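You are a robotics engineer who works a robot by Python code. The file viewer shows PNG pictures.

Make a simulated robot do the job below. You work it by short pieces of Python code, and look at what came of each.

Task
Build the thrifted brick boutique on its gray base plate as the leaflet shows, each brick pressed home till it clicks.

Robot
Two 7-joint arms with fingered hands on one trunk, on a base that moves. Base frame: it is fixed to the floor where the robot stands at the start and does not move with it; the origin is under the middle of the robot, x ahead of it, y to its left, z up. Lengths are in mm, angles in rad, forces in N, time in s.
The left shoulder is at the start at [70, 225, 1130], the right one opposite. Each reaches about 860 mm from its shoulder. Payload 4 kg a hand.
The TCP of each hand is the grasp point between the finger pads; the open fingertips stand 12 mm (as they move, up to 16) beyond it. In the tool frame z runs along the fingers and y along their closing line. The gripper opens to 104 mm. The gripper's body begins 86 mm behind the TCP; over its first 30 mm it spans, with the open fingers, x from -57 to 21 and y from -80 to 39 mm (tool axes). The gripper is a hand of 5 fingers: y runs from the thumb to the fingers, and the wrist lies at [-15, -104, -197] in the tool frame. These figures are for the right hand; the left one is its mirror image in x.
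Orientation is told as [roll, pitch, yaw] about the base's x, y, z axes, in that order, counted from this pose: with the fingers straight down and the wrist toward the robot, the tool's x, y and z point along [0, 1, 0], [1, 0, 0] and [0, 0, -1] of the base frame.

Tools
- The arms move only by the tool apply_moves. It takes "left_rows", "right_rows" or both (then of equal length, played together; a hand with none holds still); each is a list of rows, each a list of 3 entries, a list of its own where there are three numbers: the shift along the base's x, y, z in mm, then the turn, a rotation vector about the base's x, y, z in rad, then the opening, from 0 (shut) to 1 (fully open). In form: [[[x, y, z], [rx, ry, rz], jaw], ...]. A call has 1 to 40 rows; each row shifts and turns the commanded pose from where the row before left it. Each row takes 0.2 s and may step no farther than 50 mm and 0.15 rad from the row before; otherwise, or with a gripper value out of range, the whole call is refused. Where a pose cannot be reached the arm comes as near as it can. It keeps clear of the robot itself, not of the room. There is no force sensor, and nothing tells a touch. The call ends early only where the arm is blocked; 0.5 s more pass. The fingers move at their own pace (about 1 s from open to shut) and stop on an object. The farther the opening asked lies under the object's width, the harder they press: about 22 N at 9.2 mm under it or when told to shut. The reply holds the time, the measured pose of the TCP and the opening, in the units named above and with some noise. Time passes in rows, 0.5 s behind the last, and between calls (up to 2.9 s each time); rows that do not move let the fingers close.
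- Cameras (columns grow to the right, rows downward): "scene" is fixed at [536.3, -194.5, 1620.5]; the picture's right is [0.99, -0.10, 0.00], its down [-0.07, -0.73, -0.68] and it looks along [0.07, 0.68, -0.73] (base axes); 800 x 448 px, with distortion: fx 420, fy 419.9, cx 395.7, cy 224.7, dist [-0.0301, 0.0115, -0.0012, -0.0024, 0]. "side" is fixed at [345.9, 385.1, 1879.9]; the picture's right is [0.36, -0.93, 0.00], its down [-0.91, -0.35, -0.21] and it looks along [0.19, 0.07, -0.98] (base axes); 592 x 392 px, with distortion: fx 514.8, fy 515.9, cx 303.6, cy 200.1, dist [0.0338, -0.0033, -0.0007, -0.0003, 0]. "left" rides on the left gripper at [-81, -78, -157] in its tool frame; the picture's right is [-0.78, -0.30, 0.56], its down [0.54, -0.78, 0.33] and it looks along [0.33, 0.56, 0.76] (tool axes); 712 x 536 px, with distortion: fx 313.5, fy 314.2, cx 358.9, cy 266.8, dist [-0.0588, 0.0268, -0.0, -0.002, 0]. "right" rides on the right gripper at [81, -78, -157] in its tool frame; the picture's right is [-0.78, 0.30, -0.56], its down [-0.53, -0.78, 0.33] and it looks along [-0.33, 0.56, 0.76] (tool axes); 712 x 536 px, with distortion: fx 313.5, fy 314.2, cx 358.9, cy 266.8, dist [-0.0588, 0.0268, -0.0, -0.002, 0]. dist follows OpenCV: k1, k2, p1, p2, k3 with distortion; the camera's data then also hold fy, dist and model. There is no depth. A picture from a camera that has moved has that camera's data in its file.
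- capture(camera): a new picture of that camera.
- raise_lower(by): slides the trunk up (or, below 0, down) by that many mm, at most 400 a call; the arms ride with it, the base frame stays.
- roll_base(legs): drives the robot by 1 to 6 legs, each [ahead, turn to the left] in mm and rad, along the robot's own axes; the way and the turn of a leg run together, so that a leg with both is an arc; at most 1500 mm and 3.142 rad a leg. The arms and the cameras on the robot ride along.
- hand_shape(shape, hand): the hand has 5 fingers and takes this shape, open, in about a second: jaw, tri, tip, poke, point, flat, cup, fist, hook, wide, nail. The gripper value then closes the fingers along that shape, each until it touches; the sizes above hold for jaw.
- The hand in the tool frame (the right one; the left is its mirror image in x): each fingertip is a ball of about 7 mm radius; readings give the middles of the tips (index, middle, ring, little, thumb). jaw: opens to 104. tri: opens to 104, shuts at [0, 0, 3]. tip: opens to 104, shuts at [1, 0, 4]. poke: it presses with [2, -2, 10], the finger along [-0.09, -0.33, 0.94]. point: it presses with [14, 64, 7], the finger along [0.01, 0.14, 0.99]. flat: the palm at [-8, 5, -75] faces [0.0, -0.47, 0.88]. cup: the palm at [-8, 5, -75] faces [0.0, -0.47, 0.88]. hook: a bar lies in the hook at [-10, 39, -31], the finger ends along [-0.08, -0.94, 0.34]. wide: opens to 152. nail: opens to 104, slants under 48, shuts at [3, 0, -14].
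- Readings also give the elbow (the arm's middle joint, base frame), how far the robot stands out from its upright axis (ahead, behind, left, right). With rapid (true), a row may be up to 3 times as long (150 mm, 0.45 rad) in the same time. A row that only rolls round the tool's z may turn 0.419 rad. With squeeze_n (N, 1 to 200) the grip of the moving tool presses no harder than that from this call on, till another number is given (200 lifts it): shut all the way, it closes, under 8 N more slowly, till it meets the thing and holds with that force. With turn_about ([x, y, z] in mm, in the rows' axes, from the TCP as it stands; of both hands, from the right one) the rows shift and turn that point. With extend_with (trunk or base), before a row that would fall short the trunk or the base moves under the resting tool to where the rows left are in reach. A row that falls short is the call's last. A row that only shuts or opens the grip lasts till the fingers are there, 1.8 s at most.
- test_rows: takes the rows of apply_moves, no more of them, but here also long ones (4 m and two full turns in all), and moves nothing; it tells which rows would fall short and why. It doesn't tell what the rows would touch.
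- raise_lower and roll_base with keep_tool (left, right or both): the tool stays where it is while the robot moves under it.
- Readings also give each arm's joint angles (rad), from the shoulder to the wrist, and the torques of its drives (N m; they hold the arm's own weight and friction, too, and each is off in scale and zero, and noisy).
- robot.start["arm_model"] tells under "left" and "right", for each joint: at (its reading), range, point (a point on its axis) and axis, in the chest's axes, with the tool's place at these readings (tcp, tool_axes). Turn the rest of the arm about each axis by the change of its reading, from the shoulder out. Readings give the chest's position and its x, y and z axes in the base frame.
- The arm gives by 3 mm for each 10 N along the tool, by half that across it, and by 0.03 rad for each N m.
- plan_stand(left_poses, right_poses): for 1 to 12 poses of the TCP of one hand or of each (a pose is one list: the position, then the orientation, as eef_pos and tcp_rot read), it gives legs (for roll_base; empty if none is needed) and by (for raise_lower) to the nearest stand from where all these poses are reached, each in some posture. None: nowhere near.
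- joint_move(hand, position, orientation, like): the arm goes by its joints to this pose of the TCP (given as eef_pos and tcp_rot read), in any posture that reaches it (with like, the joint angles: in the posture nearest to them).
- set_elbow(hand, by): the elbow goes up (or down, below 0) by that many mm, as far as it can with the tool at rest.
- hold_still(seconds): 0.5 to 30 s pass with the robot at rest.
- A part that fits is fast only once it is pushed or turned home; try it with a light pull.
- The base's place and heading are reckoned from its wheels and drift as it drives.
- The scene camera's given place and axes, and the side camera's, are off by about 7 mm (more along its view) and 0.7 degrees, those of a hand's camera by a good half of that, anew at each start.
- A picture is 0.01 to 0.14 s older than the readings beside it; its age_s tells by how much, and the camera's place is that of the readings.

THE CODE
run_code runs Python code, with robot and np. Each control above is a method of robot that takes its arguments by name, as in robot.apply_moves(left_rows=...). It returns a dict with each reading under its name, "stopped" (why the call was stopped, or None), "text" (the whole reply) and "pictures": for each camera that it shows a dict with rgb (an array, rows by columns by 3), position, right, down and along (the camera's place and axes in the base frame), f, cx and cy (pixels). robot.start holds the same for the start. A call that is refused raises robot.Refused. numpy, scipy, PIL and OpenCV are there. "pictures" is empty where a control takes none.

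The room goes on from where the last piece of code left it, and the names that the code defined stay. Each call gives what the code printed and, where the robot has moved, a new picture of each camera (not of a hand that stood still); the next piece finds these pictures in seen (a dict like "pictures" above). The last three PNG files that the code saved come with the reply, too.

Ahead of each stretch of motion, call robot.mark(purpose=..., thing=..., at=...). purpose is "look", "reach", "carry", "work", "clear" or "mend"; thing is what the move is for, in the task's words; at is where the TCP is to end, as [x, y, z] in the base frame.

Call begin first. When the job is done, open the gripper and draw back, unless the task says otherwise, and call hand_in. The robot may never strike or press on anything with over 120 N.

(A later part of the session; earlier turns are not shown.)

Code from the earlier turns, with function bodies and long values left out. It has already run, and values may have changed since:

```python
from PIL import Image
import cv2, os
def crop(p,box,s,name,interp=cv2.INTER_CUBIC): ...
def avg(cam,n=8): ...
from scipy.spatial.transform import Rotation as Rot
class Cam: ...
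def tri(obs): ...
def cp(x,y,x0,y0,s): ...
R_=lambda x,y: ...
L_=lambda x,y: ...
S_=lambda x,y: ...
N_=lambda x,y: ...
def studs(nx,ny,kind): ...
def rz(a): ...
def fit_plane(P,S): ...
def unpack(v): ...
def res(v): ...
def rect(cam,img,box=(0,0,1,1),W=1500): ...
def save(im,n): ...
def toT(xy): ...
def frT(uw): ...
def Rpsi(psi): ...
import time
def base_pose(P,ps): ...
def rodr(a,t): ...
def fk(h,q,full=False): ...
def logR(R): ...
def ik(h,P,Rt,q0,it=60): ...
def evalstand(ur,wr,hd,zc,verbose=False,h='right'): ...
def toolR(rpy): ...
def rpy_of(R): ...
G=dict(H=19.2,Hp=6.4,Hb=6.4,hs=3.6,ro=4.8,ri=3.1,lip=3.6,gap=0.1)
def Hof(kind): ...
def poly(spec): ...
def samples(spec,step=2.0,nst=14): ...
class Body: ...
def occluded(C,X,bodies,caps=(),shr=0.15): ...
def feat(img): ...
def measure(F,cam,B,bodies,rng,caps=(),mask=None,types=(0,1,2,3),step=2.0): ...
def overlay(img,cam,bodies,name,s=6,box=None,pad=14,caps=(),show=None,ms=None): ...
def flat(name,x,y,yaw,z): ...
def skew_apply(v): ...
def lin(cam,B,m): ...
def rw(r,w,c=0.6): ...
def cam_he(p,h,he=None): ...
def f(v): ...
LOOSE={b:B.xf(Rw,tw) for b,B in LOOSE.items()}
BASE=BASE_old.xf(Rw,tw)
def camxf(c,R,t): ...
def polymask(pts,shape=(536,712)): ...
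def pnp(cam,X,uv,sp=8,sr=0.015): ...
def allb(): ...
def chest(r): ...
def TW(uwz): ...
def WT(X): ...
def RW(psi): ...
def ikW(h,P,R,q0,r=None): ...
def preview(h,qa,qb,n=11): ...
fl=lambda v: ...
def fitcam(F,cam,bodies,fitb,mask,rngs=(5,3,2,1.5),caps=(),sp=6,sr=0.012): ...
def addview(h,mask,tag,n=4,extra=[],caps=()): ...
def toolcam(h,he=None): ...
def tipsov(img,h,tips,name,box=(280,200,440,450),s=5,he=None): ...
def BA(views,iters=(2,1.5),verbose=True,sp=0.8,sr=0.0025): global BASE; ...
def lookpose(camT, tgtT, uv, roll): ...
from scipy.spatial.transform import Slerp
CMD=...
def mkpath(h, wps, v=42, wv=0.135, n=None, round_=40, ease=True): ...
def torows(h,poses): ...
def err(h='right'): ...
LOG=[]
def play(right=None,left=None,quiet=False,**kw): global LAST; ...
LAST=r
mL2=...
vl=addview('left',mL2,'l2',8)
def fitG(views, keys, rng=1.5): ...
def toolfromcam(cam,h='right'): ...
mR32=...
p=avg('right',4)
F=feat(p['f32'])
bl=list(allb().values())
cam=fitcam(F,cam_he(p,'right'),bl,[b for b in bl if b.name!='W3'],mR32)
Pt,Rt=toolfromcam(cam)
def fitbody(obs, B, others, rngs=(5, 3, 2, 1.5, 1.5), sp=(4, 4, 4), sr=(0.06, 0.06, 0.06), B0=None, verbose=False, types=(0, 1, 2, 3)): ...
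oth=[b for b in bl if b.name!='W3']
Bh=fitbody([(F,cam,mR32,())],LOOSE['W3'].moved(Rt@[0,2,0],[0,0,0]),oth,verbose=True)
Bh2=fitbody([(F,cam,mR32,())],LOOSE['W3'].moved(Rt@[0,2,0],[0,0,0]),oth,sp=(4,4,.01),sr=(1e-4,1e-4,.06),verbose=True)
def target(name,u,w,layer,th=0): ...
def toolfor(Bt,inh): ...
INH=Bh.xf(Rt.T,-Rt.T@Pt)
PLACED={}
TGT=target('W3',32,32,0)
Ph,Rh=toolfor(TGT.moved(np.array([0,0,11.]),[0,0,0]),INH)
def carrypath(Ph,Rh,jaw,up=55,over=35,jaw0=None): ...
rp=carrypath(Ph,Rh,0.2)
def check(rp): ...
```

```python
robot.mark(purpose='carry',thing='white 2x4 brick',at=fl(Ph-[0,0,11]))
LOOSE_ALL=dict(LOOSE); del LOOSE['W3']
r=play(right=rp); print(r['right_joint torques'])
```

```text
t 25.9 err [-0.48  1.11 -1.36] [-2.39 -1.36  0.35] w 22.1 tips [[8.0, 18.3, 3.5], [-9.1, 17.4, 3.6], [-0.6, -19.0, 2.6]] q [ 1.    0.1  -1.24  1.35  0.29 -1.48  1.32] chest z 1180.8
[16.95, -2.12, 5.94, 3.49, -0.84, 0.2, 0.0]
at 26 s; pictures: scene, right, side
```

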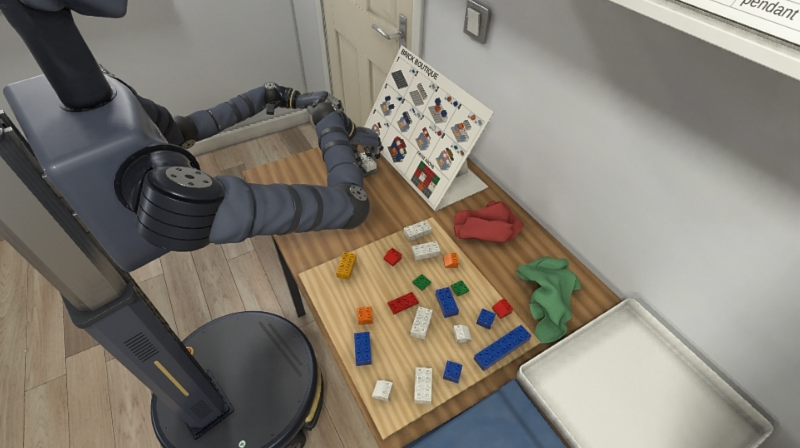

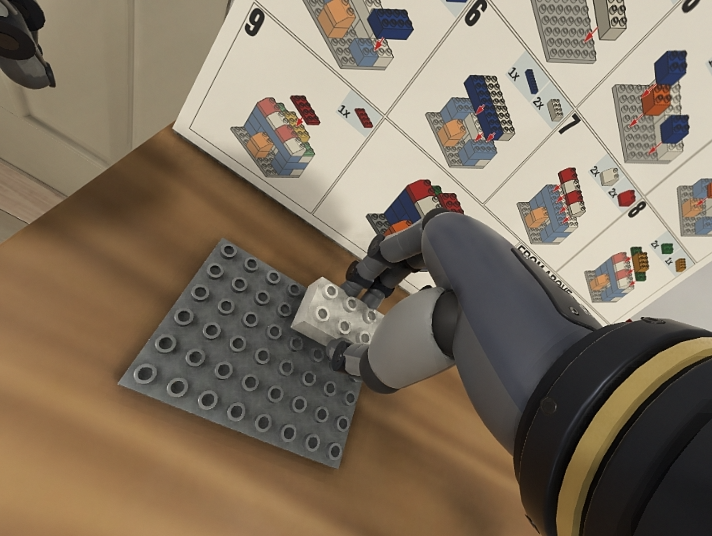

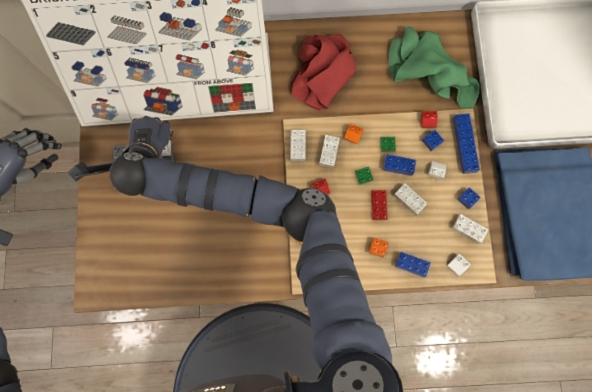

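```python
def handcaps(Pt,Rt,tips):
    caps=[]
    for i,t in enumerate(np.array(tips,float)):
        if i==4: caps+=[(t,t+[0,-10,-25],10.),(t+[0,-10,-25],t+[0,-18,-60],13.)]
        elif t[2]>-25: caps+=[(t,t+[1,8,-20],9.),(t+[1,8,-20],t+[2,12,-45],10.)]
    return [(Pt+Rt@a,Pt+Rt@b,r) for a,b,r in caps]
CAML=vl['cam']
def struct(): return [BASE]+list(PLACED.values())
def rel(B,T):
    d=BASE.R.T@(B.t-T.t); a=np.degrees(BASE.R.T@logR(B.R@T.R.T)); return d,a
def look(Bguess=None,mask=None,held=True,show=True,n=3,sp=(3,3,3),sr=(.05,.05,.05),rngs=(4,3,2,1.5,1.5),useR=True,T=None):
    global CAML,INH,OBS,TOOL
    mask=mR32 if mask is None else mask; T=T or TGT
    pr=avg('right',n); pl=avg('left',n); Fr=feat(pr['f32']); Fl=feat(pl['f32'])
    cr=cam_he(pr,'right'); Pt,Rt=toolfromcam(cr)
    B=INH.xf(Rt,Pt) if Bguess is None else Bguess
    S=struct()
    cr=fitcam(Fr,cr,S+[B],S,mask,(3,2,1.5,1.5),sp=2,sr=0.005); Pt,Rt=toolfromcam(cr); TOOL=(Pt,Rt)
    if Bguess is None: B=INH.xf(Rt,Pt)
    caps=handcaps(Pt,Rt,LAST['right_fingertips'])
    CAML=fitcam(Fl,CAML,S+[B],S,mL2,(2,1.5,1.2),caps=caps,sp=1.0,sr=0.004)
    obs=([(Fr,cr,mask,())] if useR else [])+[(Fl,CAML,mL2,caps)]
    B=fitbody(obs,B,S,rngs=rngs,sp=sp,sr=sr)
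    if held: INH=B.xf(Rt.T,-Rt.T@Pt)
    d,a=rel(B,T); print(f'{B.name} off uwz {d} rot {a} fit {B.q} | tool-cmd {BASE.R.T@(Pt-CMD["right"][0])} {np.degrees(BASE.R.T@logR(Rt@CMD["right"][1].T))}'+(f' inh {INH.t} {INH.ang()}' if held else ''))
    OBS=dict(pr=pr,pl=pl,Fr=Fr,Fl=Fl,cr=cr,cl=CAML,caps=caps,B=B,mask=mask)
    if show: showobs()
    return B
def showobs(name='a.png',raw=True):
    o=OBS; B=o['B']; S=struct(); ims=[]
    for p,c,caps in ((o['pr'],o['cr'],()),(o['pl'],o['cl'],o['caps'])):
        E=poly(B.spec)[0].reshape(-1,3); uv=c.proj(B.w(E)); m=(uv.min(0)+uv.max(0))/2; hw=int(max(48,(uv.max(0)-uv.min(0)).max()/2+16))
        x0=int(np.clip(m[0]-hw,0,712-2*hw)); y0=int(np.clip(m[1]-hw,0,536-2*hw)); box=(x0,y0,x0+2*hw,y0+2*hw); s=640/(2*hw)
        img=255*(p['f32']/255.)**0.8
        a=overlay(img,c,S+[B],None,s,box,caps=caps)[:640,:640]
        b=cv2.resize(np.clip(img[box[1]:box[3],box[0]:box[2]],0,255).astype(np.uint8),(a.shape[1],a.shape[0]),interpolation=cv2.INTER_CUBIC)
        ims.append(np.vstack([a,b]) if raw else a)
    hmin=min(i.shape[0] for i in ims); Image.fromarray(np.hstack([i[:hmin] for i in ims])).save(name)
B=look()
```

```text
W3 off uwz [-1.61 -2.92  8.81] rot [0.88 0.89 0.49] fit [(269, 0.26), (317, 0.27)] | tool-cmd [-1.07 -1.7  -2.51] [-0.14 -0.07  0.08] inh [-0.94 -0.31 17.94] [178.72  -0.39 178.86]
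at 26 s; pictures: a.png
```

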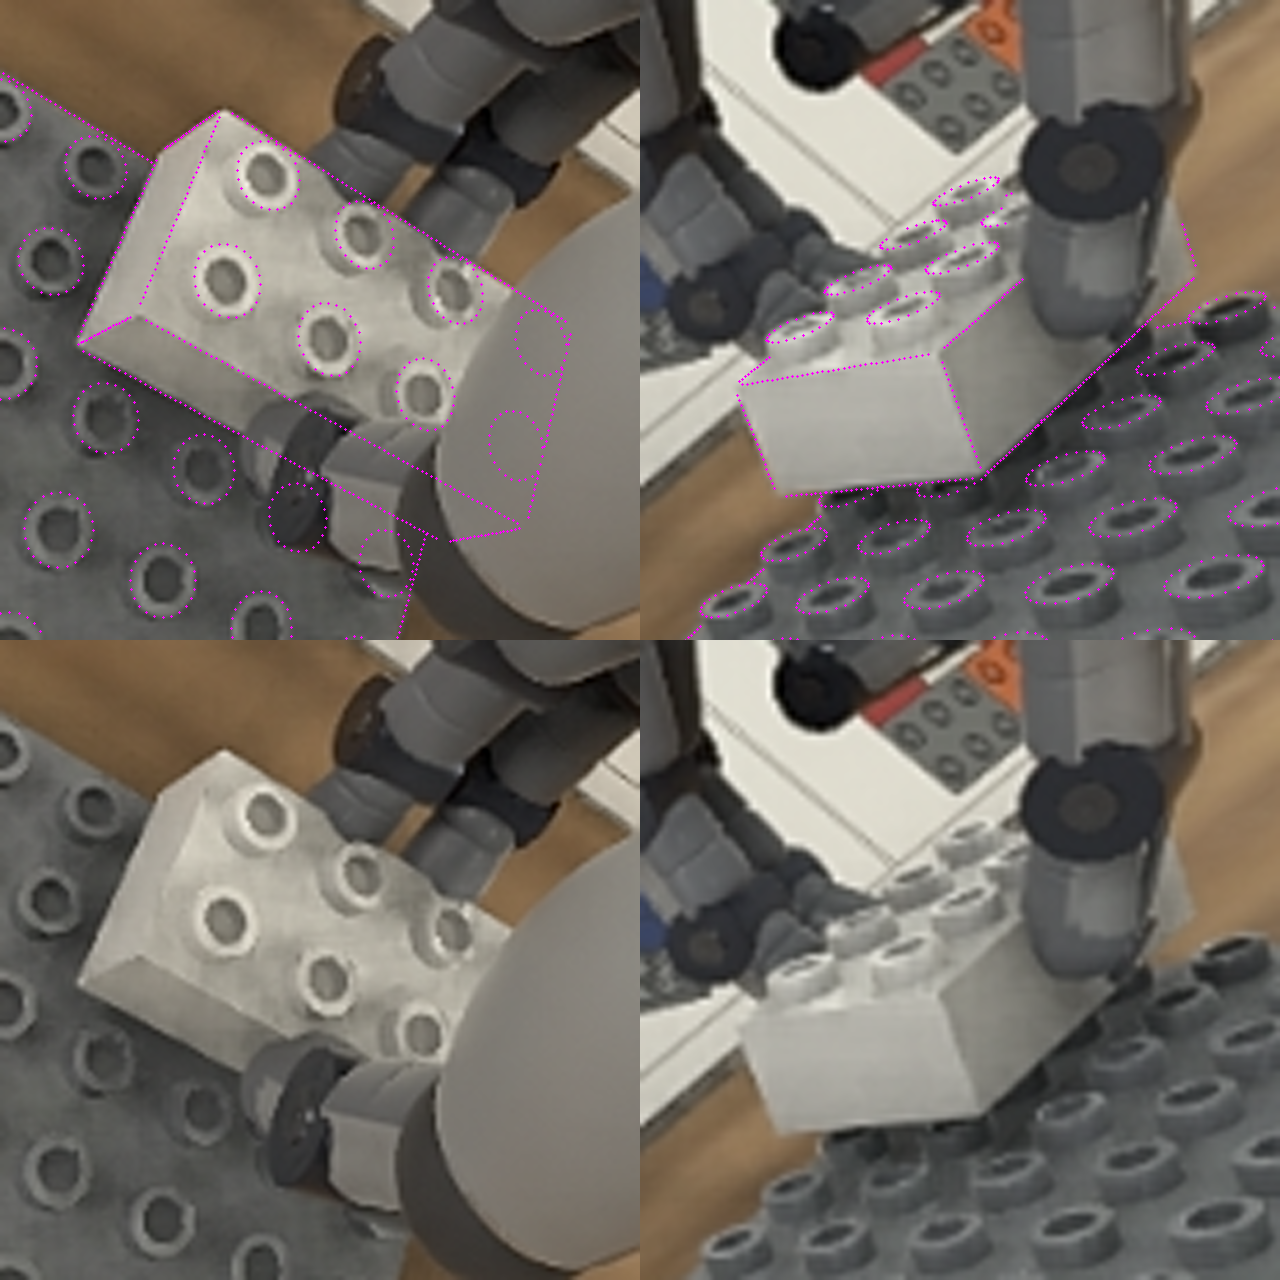

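```python
def servo_pose(B,dz,T=None,duw=(0,0),gain=1.0):
    T=T or TGT; want=T.t+BASE.R@np.array([duw[0],duw[1],dz]); dR=Rot.from_rotvec(logR(T.R@B.R.T)*gain).as_matrix()
    P,R,j=CMD['right']; Pt=TOOL[0]
    return P+(want+dR@(Pt-B.t)-Pt),dR@R
P,R=servo_pose(B,5.8)
r=play(right=mkpath('right',[(P,R,0.2)],n=2)); B=look()
```

```text
t 26.8 err [-0.14  0.63 -0.63] [3.79 1.67 2.55] w 22.1 tips [[8.0, 18.3, 3.5], [-9.1, 17.4, 3.6], [-0.6, -19.0, 2.6]] q [ 1.    0.09 -1.24  1.32  0.31 -1.48  1.3 ] chest z 1180.8
W3 off uwz [-0.52  1.16  6.37] rot [ 0.17  0.45 -0.16] fit [(270, 0.24), (319, 0.28)] | tool-cmd [-1.38 -0.66 -1.85] [-0.11  0.36  0.22] inh [-0.86 -0.2  18.02] [178.85  -0.4  179.16]
at 27 s; pictures: scene, right, side, a.png
```

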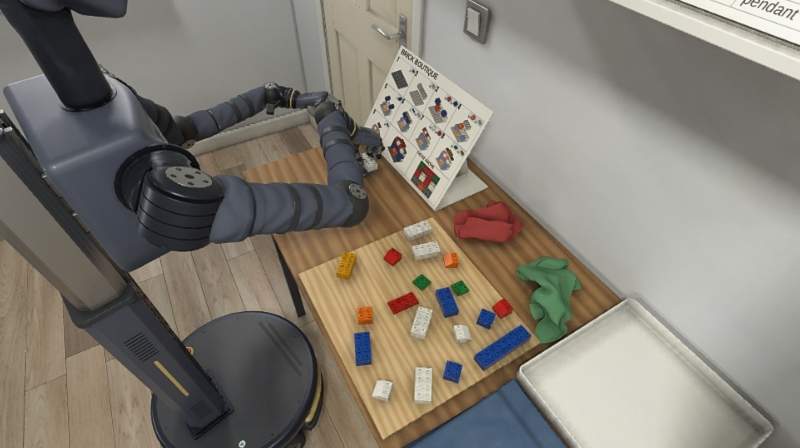

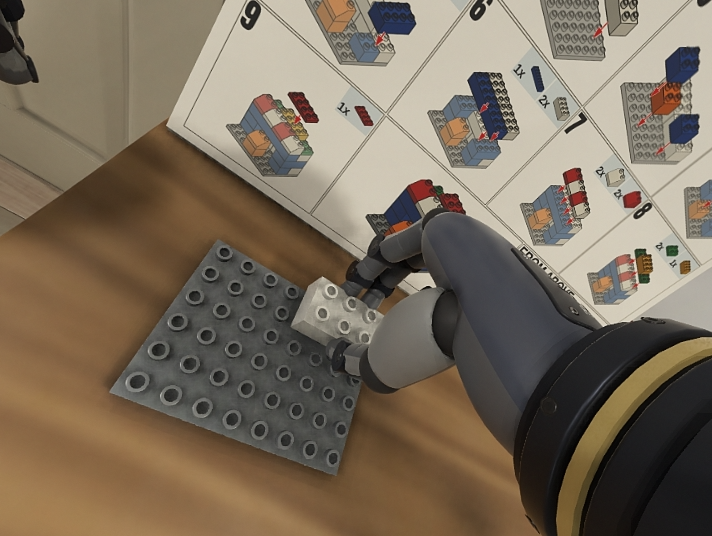

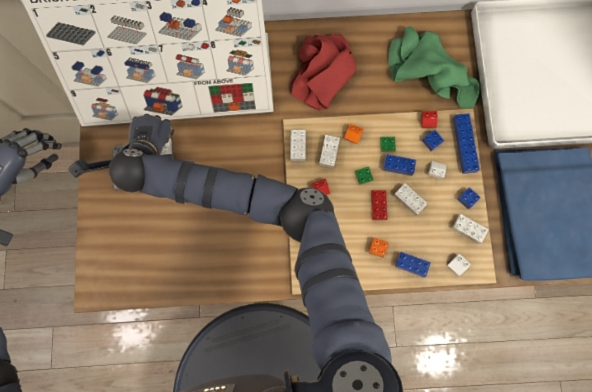

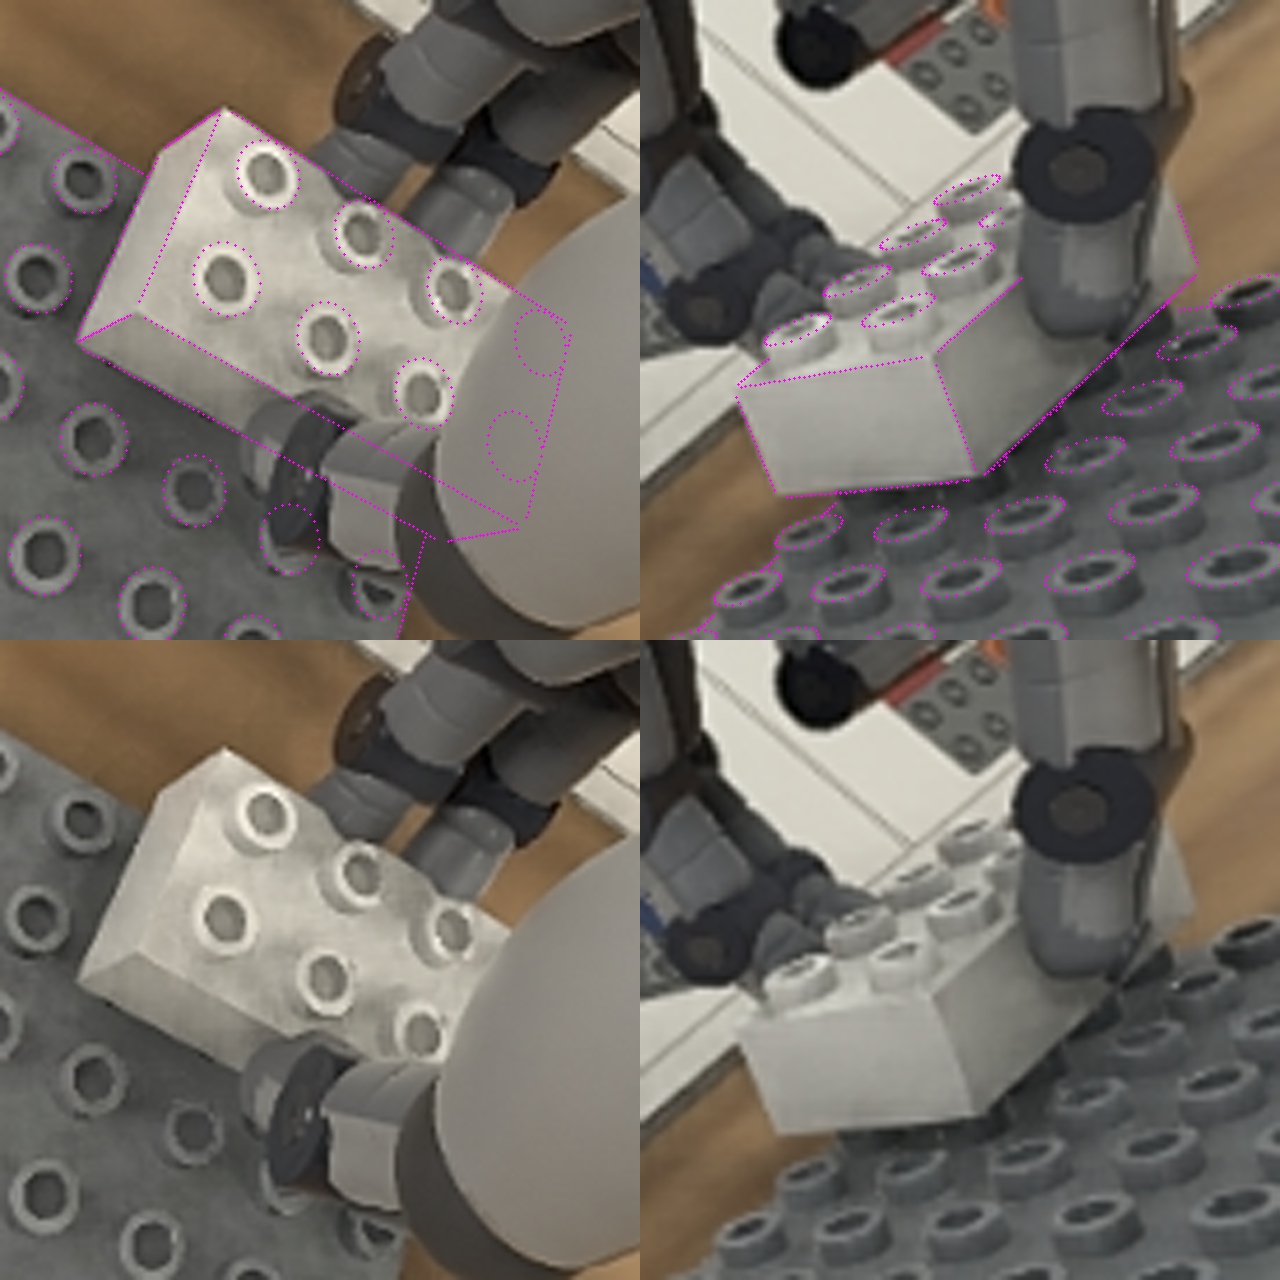

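```python
P,R=servo_pose(B,1.0,duw=(0,0.2))
P1=P+[0,0,4.2]
r=play(right=[(P1,R,0.2),(P+[0,0,2],R,0.2),(P,R,0.2)]); B=look(); print(r['right_joint torques'])
```

```text
t 27.6 err [-1.    1.08  3.14] [ 5.79 -0.38 -0.4 ] w 22.1 tips [[8.0, 18.3, 3.5], [-9.1, 17.4, 3.6], [-0.6, -19.0, 2.6]] q [ 1.    0.08 -1.24  1.31  0.3  -1.48  1.3 ] chest z 1180.9
W3 off uwz [-0.26 -0.85  4.18] rot [ 0.17 -0.1  -0.25] fit [(269, 0.23), (321, 0.3)] | tool-cmd [-1.8  -1.71  0.96] [-0.2   0.39 -0.01] inh [-1.03 -0.16 17.65] [179.12  -0.28 179.18]
[14.92, -2.93, 4.94, 2.43, -0.5, 0.13, -0.02]
at 28 s; pictures: scene, side, a.png
```

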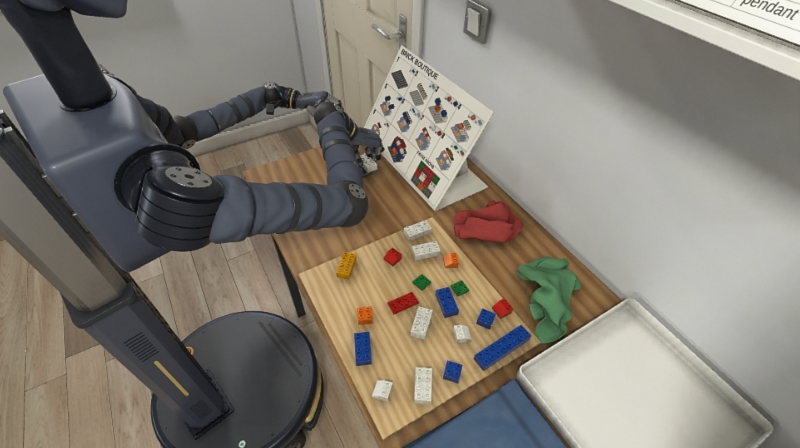

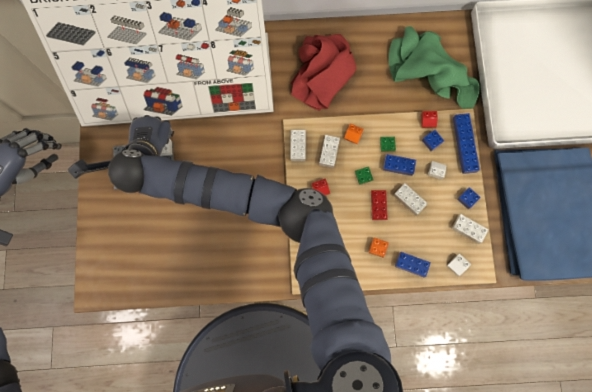

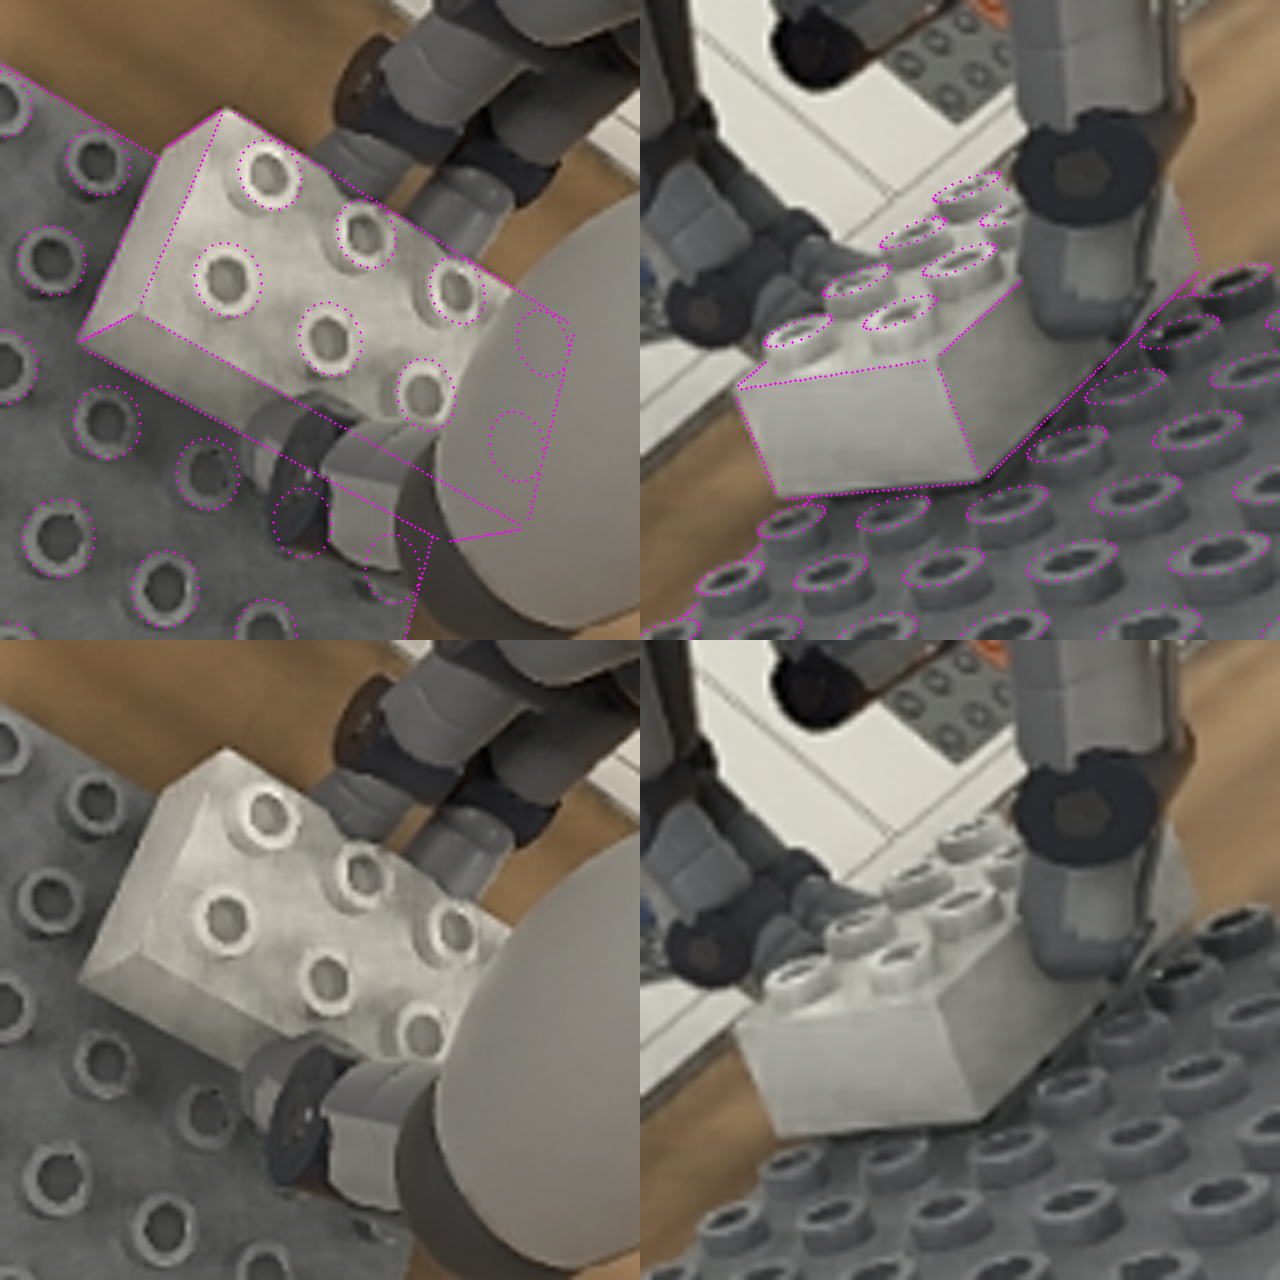

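```python
def force(r,r0):
    q=r['right_joint angles']; p,R,pts,axs=fk('right',q,True); c,Rc=chest(r)
    J=np.cross(axs,p-pts)/1000; dt=np.array(r['right_joint torques'])-np.array(r0['right_joint torques'])
    w=np.array([1,1,1,1,3,3,3.]); f=np.linalg.lstsq(J*w[:,None],dt*w,rcond=None)[0]
    return BASE.R.T@Rc@f   # force the hand exerts, plate axes
R_free=LOG[-2][3]; print(force(LAST,R_free))
robot.mark(purpose='work',thing='white 2x4 brick',at=fl(CMD['right'][0]-[0,0,1]))
P,R,j=CMD['right']; P2=P+BASE.R@[0.2,0.7,-6]
r=play(right=mkpath('right',[(P2,R,0.2)],n=3,ease=False)); B=look(); print(force(LAST,R_free))
```

```text
[-1.23  1.09 -5.02]
t 28.6 err [-0.82  1.44  3.74] [7.59 0.5  1.64] w 21.7 tips [[9.5, 17.5, 3.6], [-9.1, 17.4, 3.6], [-0.6, -19.0, 2.6]] q [ 1.01  0.09 -1.26  1.3   0.32 -1.46  1.31] chest z 1180.1
W3 off uwz [0.18 0.54 1.81] rot [-0.24  0.69  0.33] fit [(253, 0.23), (195, 0.78)] | tool-cmd [-2.27 -1.63  2.72] [-0.06  0.46  0.05] inh [-1.76  0.45 15.79] [178.57  -1.01 178.68]
[-0.28  1.21 -7.98]
at 29 s; pictures: scene, right, side, a.png
```

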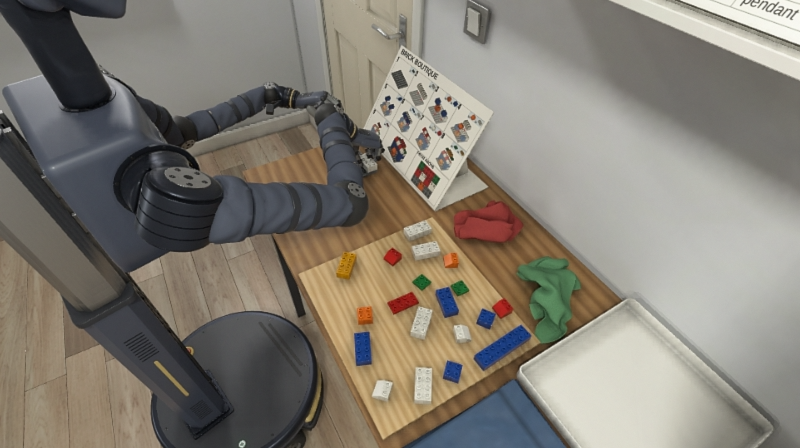

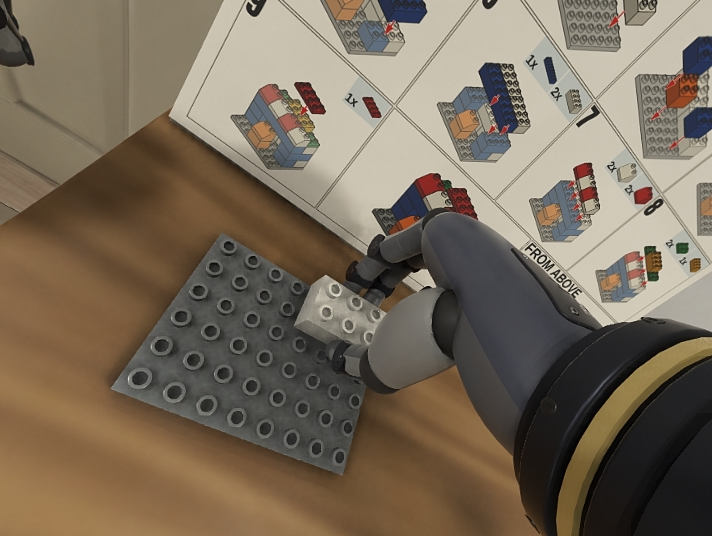

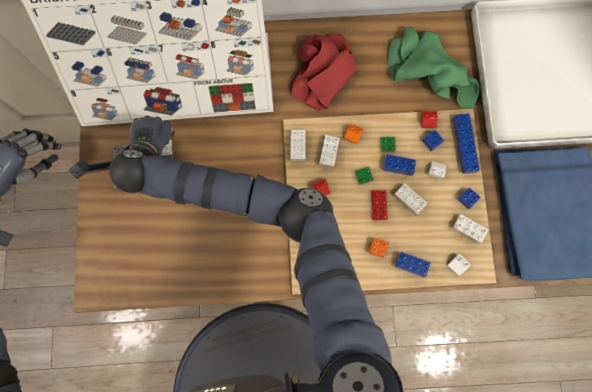

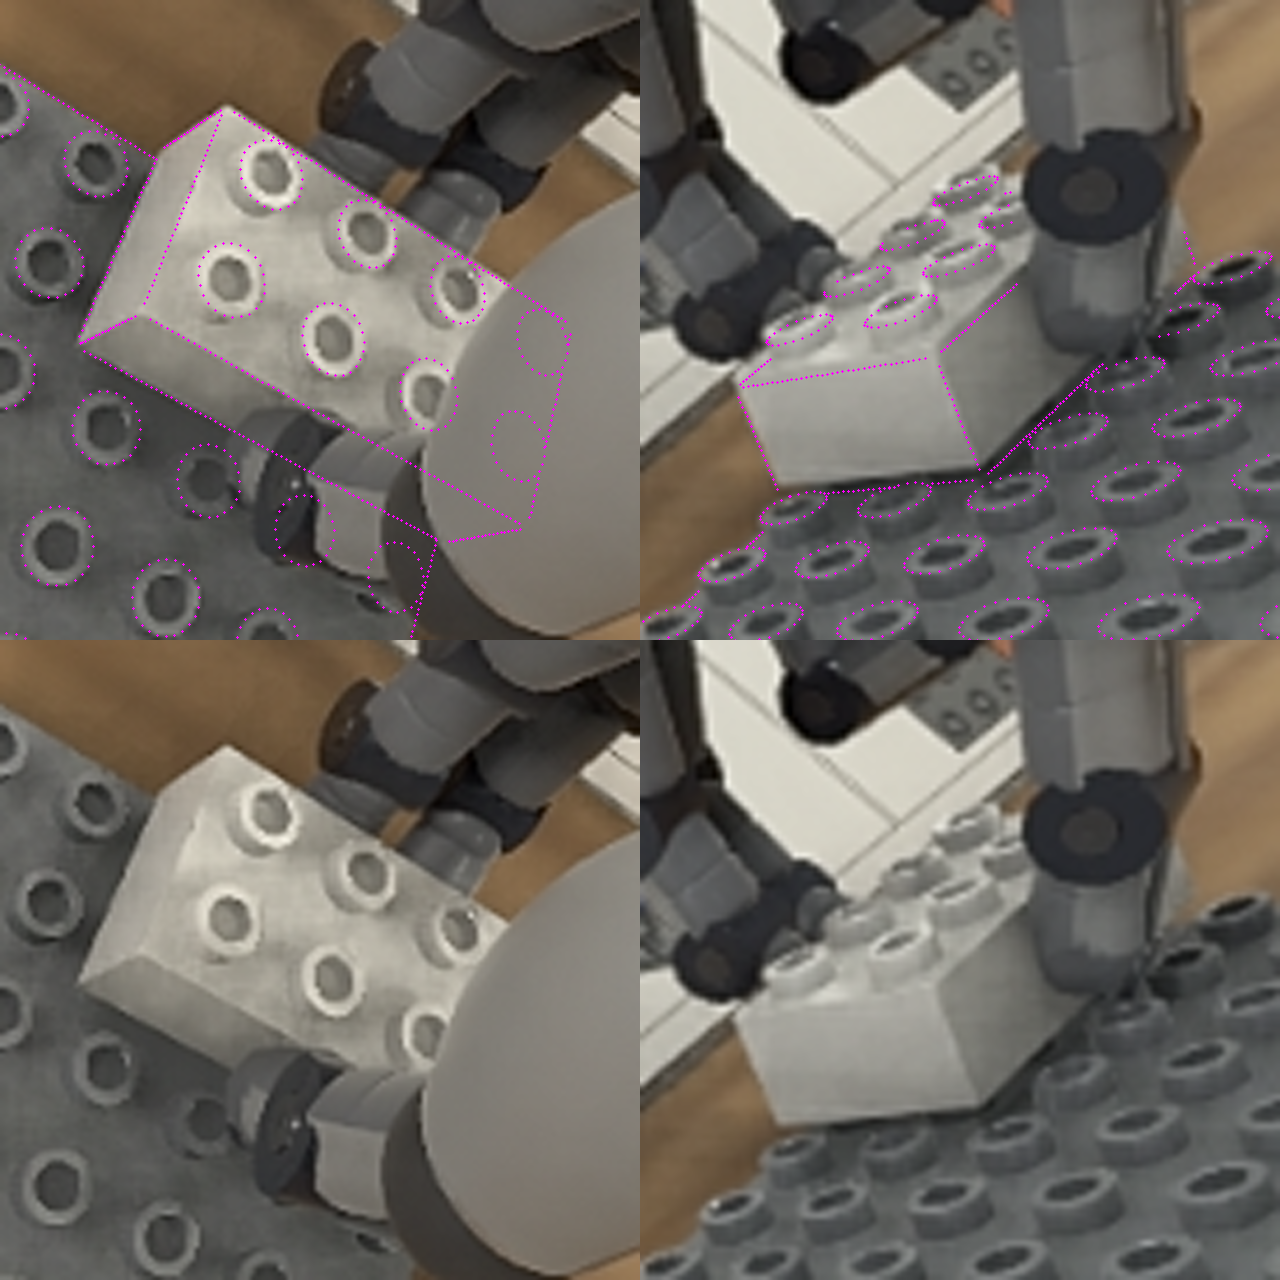

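```python
def score(obs,B,S):
    tot=0;n=0
    for F,cam,mask,caps in obs:
        m=measure(F,cam,B,S+[B],2.5,caps,mask,step=1.2)
        if m is None: continue
        tot+=np.sum(m['w']*np.exp(-0.5*(m['off']/0.5)**2))
    return tot
def multifit(obs,starts,S,sp=(3,3,3),sr=(.05,.05,.05),rngs=(3,2,1.5,1.5)):
    best=None
    for B0 in starts:
        B=fitbody(obs,B0,S,rngs=rngs,sp=sp,sr=sr); s=score(obs,B,S)
        if best is None or s>best[0]: best=(s,B)
    best[1].score=best[0]; return best[1]
def look(Bguess=None,mask=None,held=True,show=True,n=3,sp=(3,3,3),sr=(.05,.05,.05),useR=True,T=None,dzs=(0,2.5,-2.5),seat=(),extra=[]):
    global CAML,INH,OBS,TOOL
    mask=MASK if mask is None else mask; T=T or TGT
    pr=avg('right',n); pl=avg('left',n); Fr=feat(pr['f32']); Fl=feat(pl['f32'])
    cr=cam_he(pr,'right'); Pt,Rt=toolfromcam(cr)
    B=INH.xf(Rt,Pt) if Bguess is None else Bguess
    S=[b for b in struct() if b.name!=B.name]
    cr=fitcam(Fr,cr,S+[B],S,mask,(3,2,1.5,1.5),sp=2,sr=0.005); Pt,Rt=toolfromcam(cr); TOOL=(Pt,Rt)
    if Bguess is None: B=INH.xf(Rt,Pt)
    caps=handcaps(Pt,Rt,LAST['right_fingertips'])
    CAML=fitcam(Fl,CAML,S+[B],S,mL2,(2,1.5,1.2),caps=caps,sp=1.0,sr=0.004)
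    obs=([(Fr,cr,mask,())] if useR else [])+[(Fl,CAML,mL2,caps)]
    B=multifit(obs,[B.moved(np.array([0,0,dz]),[0,0,0]) for dz in dzs]+[T.moved(np.array([0,0,dz]),[0,0,0]) for dz in seat]+extra,S,sp,sr)
    if held: INH=B.xf(Rt.T,-Rt.T@Pt)
    d,a=rel(B,T); print(f'{B.name} off uwz {d} rot {a} fit {B.q} | tool-cmd {BASE.R.T@(Pt-CMD["right"][0])} {np.degrees(BASE.R.T@logR(Rt@CMD["right"][1].T))}'+(f' inh {INH.t} {INH.ang()}' if held else ''))
    OBS=dict(pr=pr,pl=pl,Fr=Fr,Fl=Fl,cr=cr,cl=CAML,caps=caps,B=B,mask=mask)
    if show: showobs()
    return B
MASK=mR32
t0=time.time(); B=look(seat=(0,3.5)); print(time.time()-t0)
```

```text
W3 off uwz [-0.38 -0.46  4.18] rot [-0.1  -0.03  0.01] fit [(244, 0.21), (291, 0.27)] | tool-cmd [-2.27 -1.63  2.71] [-0.06  0.46  0.05] inh [-1.23 -0.51 13.4 ] [178.71  -0.28 178.98]
10.986847639083862
at 29 s; pictures: a.png
```

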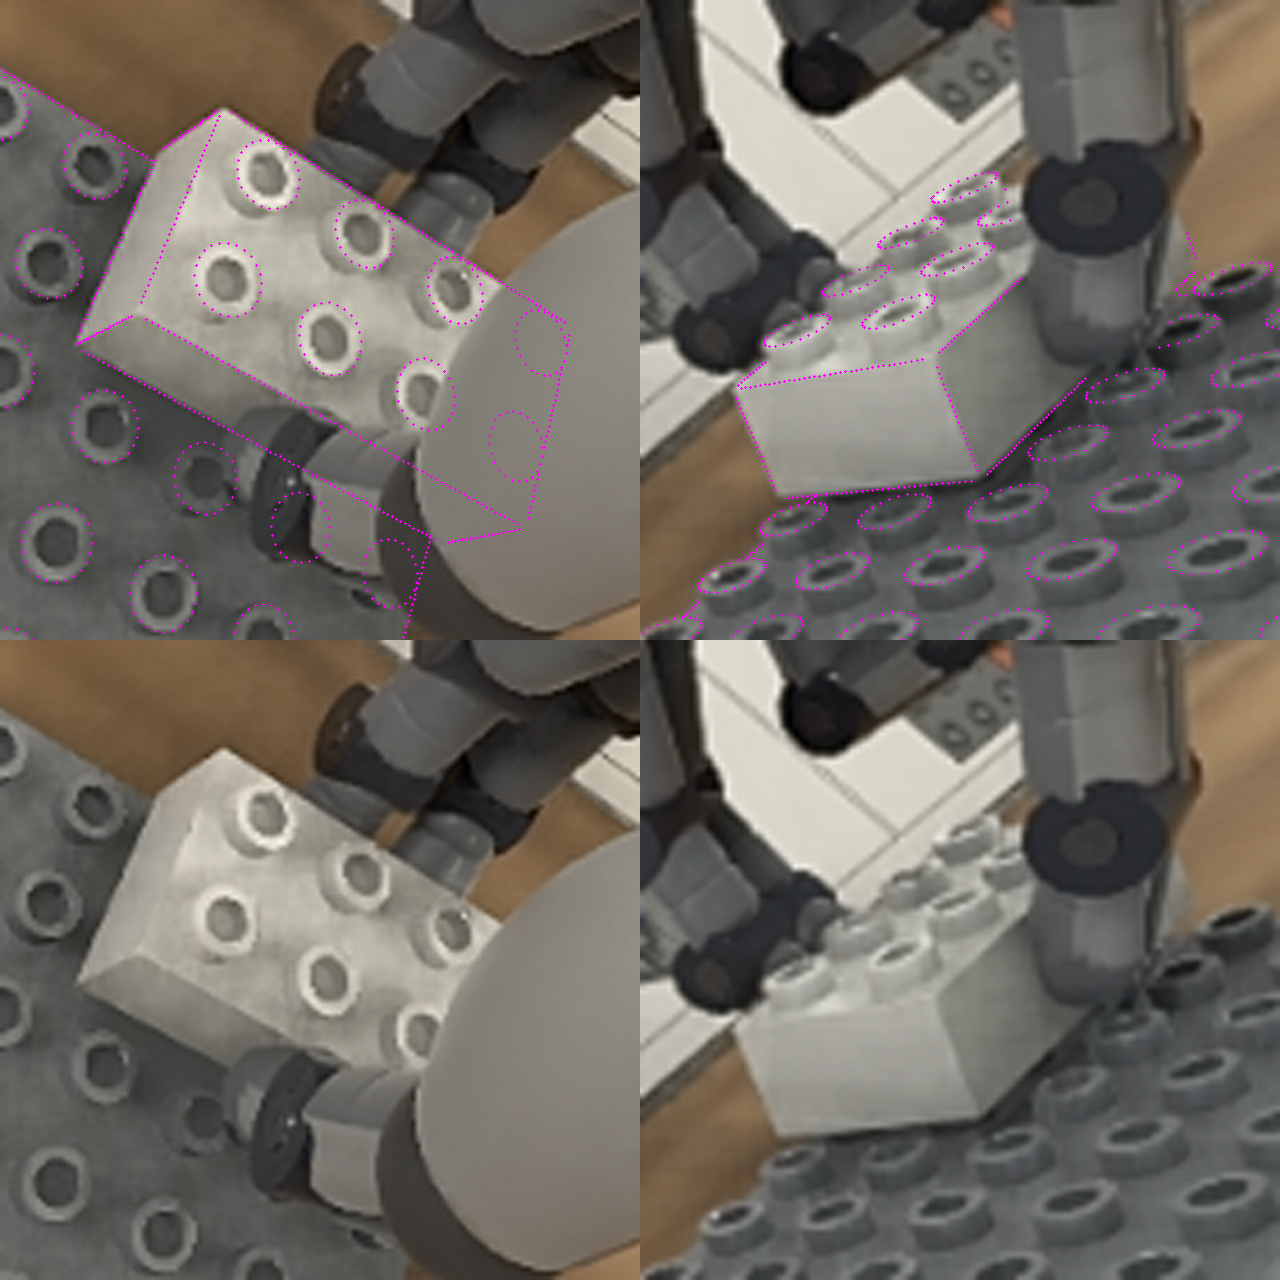

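```python
def toolerr(): return TOOL[0]-CMD['right'][0]
EFREE=BASE.R@np.array([-1.3,-0.9,-1.6])   # free-air offset of tool from command at the plate
P,R,j=CMD['right']; Rp=RW(0)
top=TGT.w([0,0,G['H']+G['hs']])
Pa=P+[0,0,4]; Pb=top+[0,0,4.3+11+5]-EFREE
rp=[(Pa,R,0.42),(Pa,R,0.42),(Pa+[0,0,12],R,0.42),(Pb,Rp,0.42),(Pb,Rp,0.0)]
r=play(right=rp); R_free=LAST; Bs=look(Bguess=B,held=False,dzs=(0,))
```

```text
t 31.6 err [-0.78  1.71 -0.19] [ 0.96 -6.25 -1.86] w 0.0 tips [[8.1, 2.9, 4.1], [-9.0, 2.8, 3.0], [-0.3, -3.1, 1.5]] q [ 1.03  0.1  -1.22  1.35  0.36 -1.51  1.27] chest z 1180.0
W3 off uwz [0.17 0.37 3.79] rot [ 0.81 -0.24  0.33] fit [(277, 0.24), (355, 0.33)] | tool-cmd [-1.56 -1.07 -2.1 ] [ 0.17  0.07 -0.17]
at 32 s; pictures: scene, right, side, a.png
```

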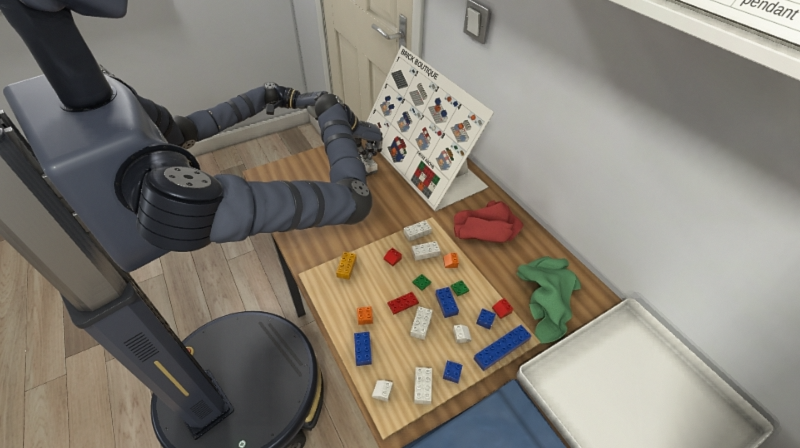

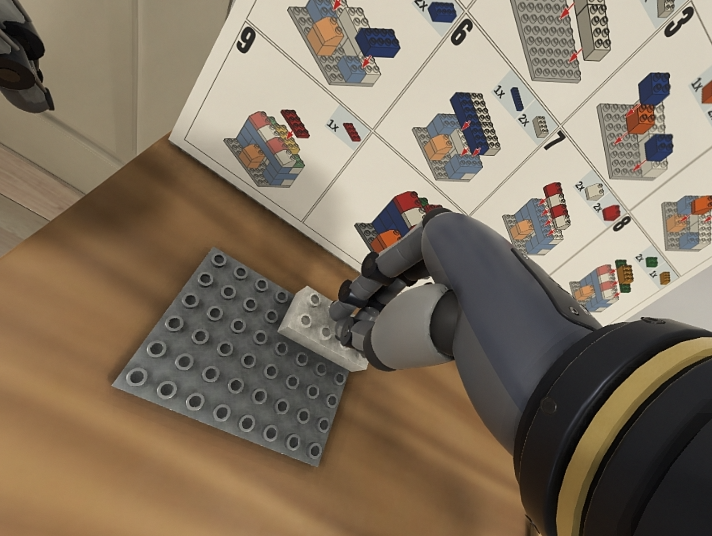

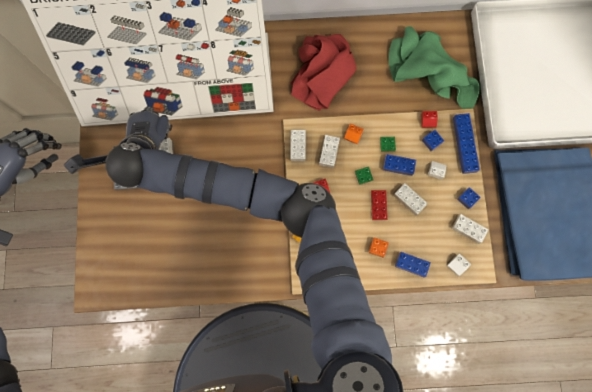

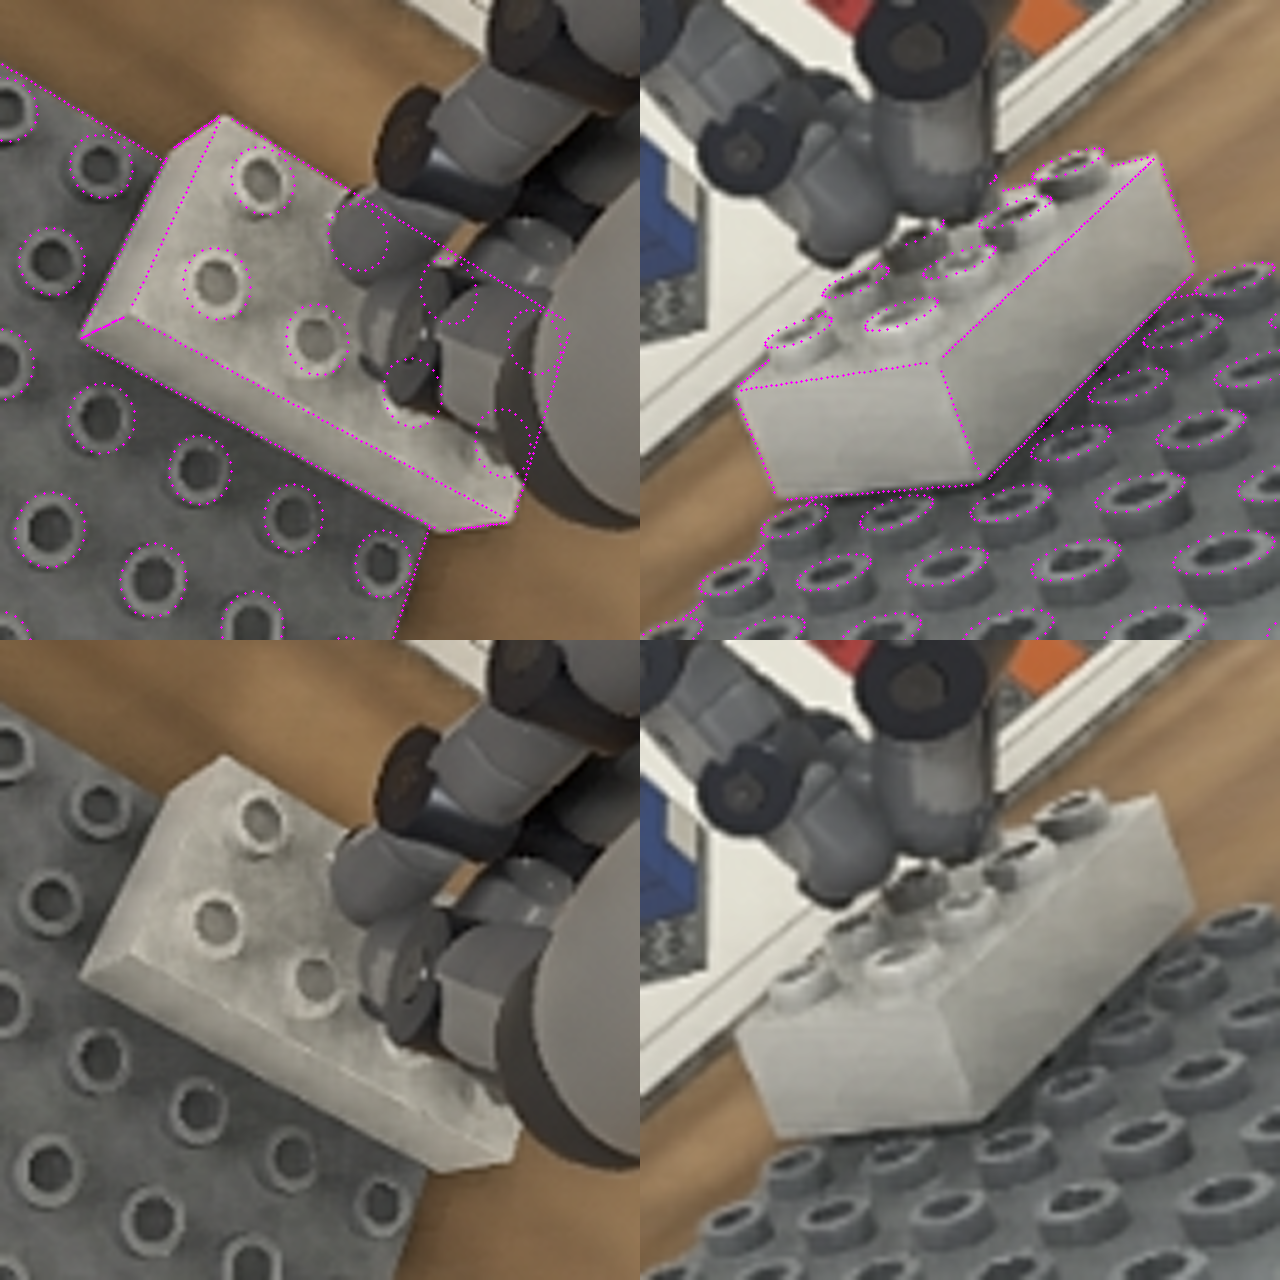

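```python
mR0=polymask([(322,305),(345,262),(372,235),(392,228),(425,205),(450,203),(500,230),(600,315),(712,318),(712,536),(510,536),(510,450),(465,400),(452,362),(400,375),(370,368),(345,352),(330,340)])
Pp=top+[0,0,3]-EFREE
robot.mark(purpose='work',thing='white 2x4 brick',at=fl(top+[0,0,9]))
r=play(right=mkpath('right',[(Pp,Rp,0.0)],n=5,ease=False)); print(force(LAST,R_free)); Bs=look(Bguess=Bs,held=False,dzs=(0,),seat=(0,2),mask=mR0); print(TOOL[0]-top)
```

```text
t 33.1 err [-0.88  4.41 10.61] [ 18.5  -11.82   5.25] w 0.0 tips [[8.8, 4.7, 4.8], [-9.1, -1.5, 1.2], [0.9, 3.1, -0.8]] q [ 1.02  0.1  -1.22  1.33  0.34 -1.48  1.27] chest z 1180.6
[  2.56  -3.01 -16.5 ]
W3 off uwz [0.15 0.06 2.24] rot [-7.01  0.19  0.33] fit [(213, 0.28), (300, 0.43)] | tool-cmd [-4.55  0.25  8.41] [0.75 0.76 0.2 ]
[-0.47  3.41 13.01]
at 34 s; pictures: scene, right, side, a.png
```

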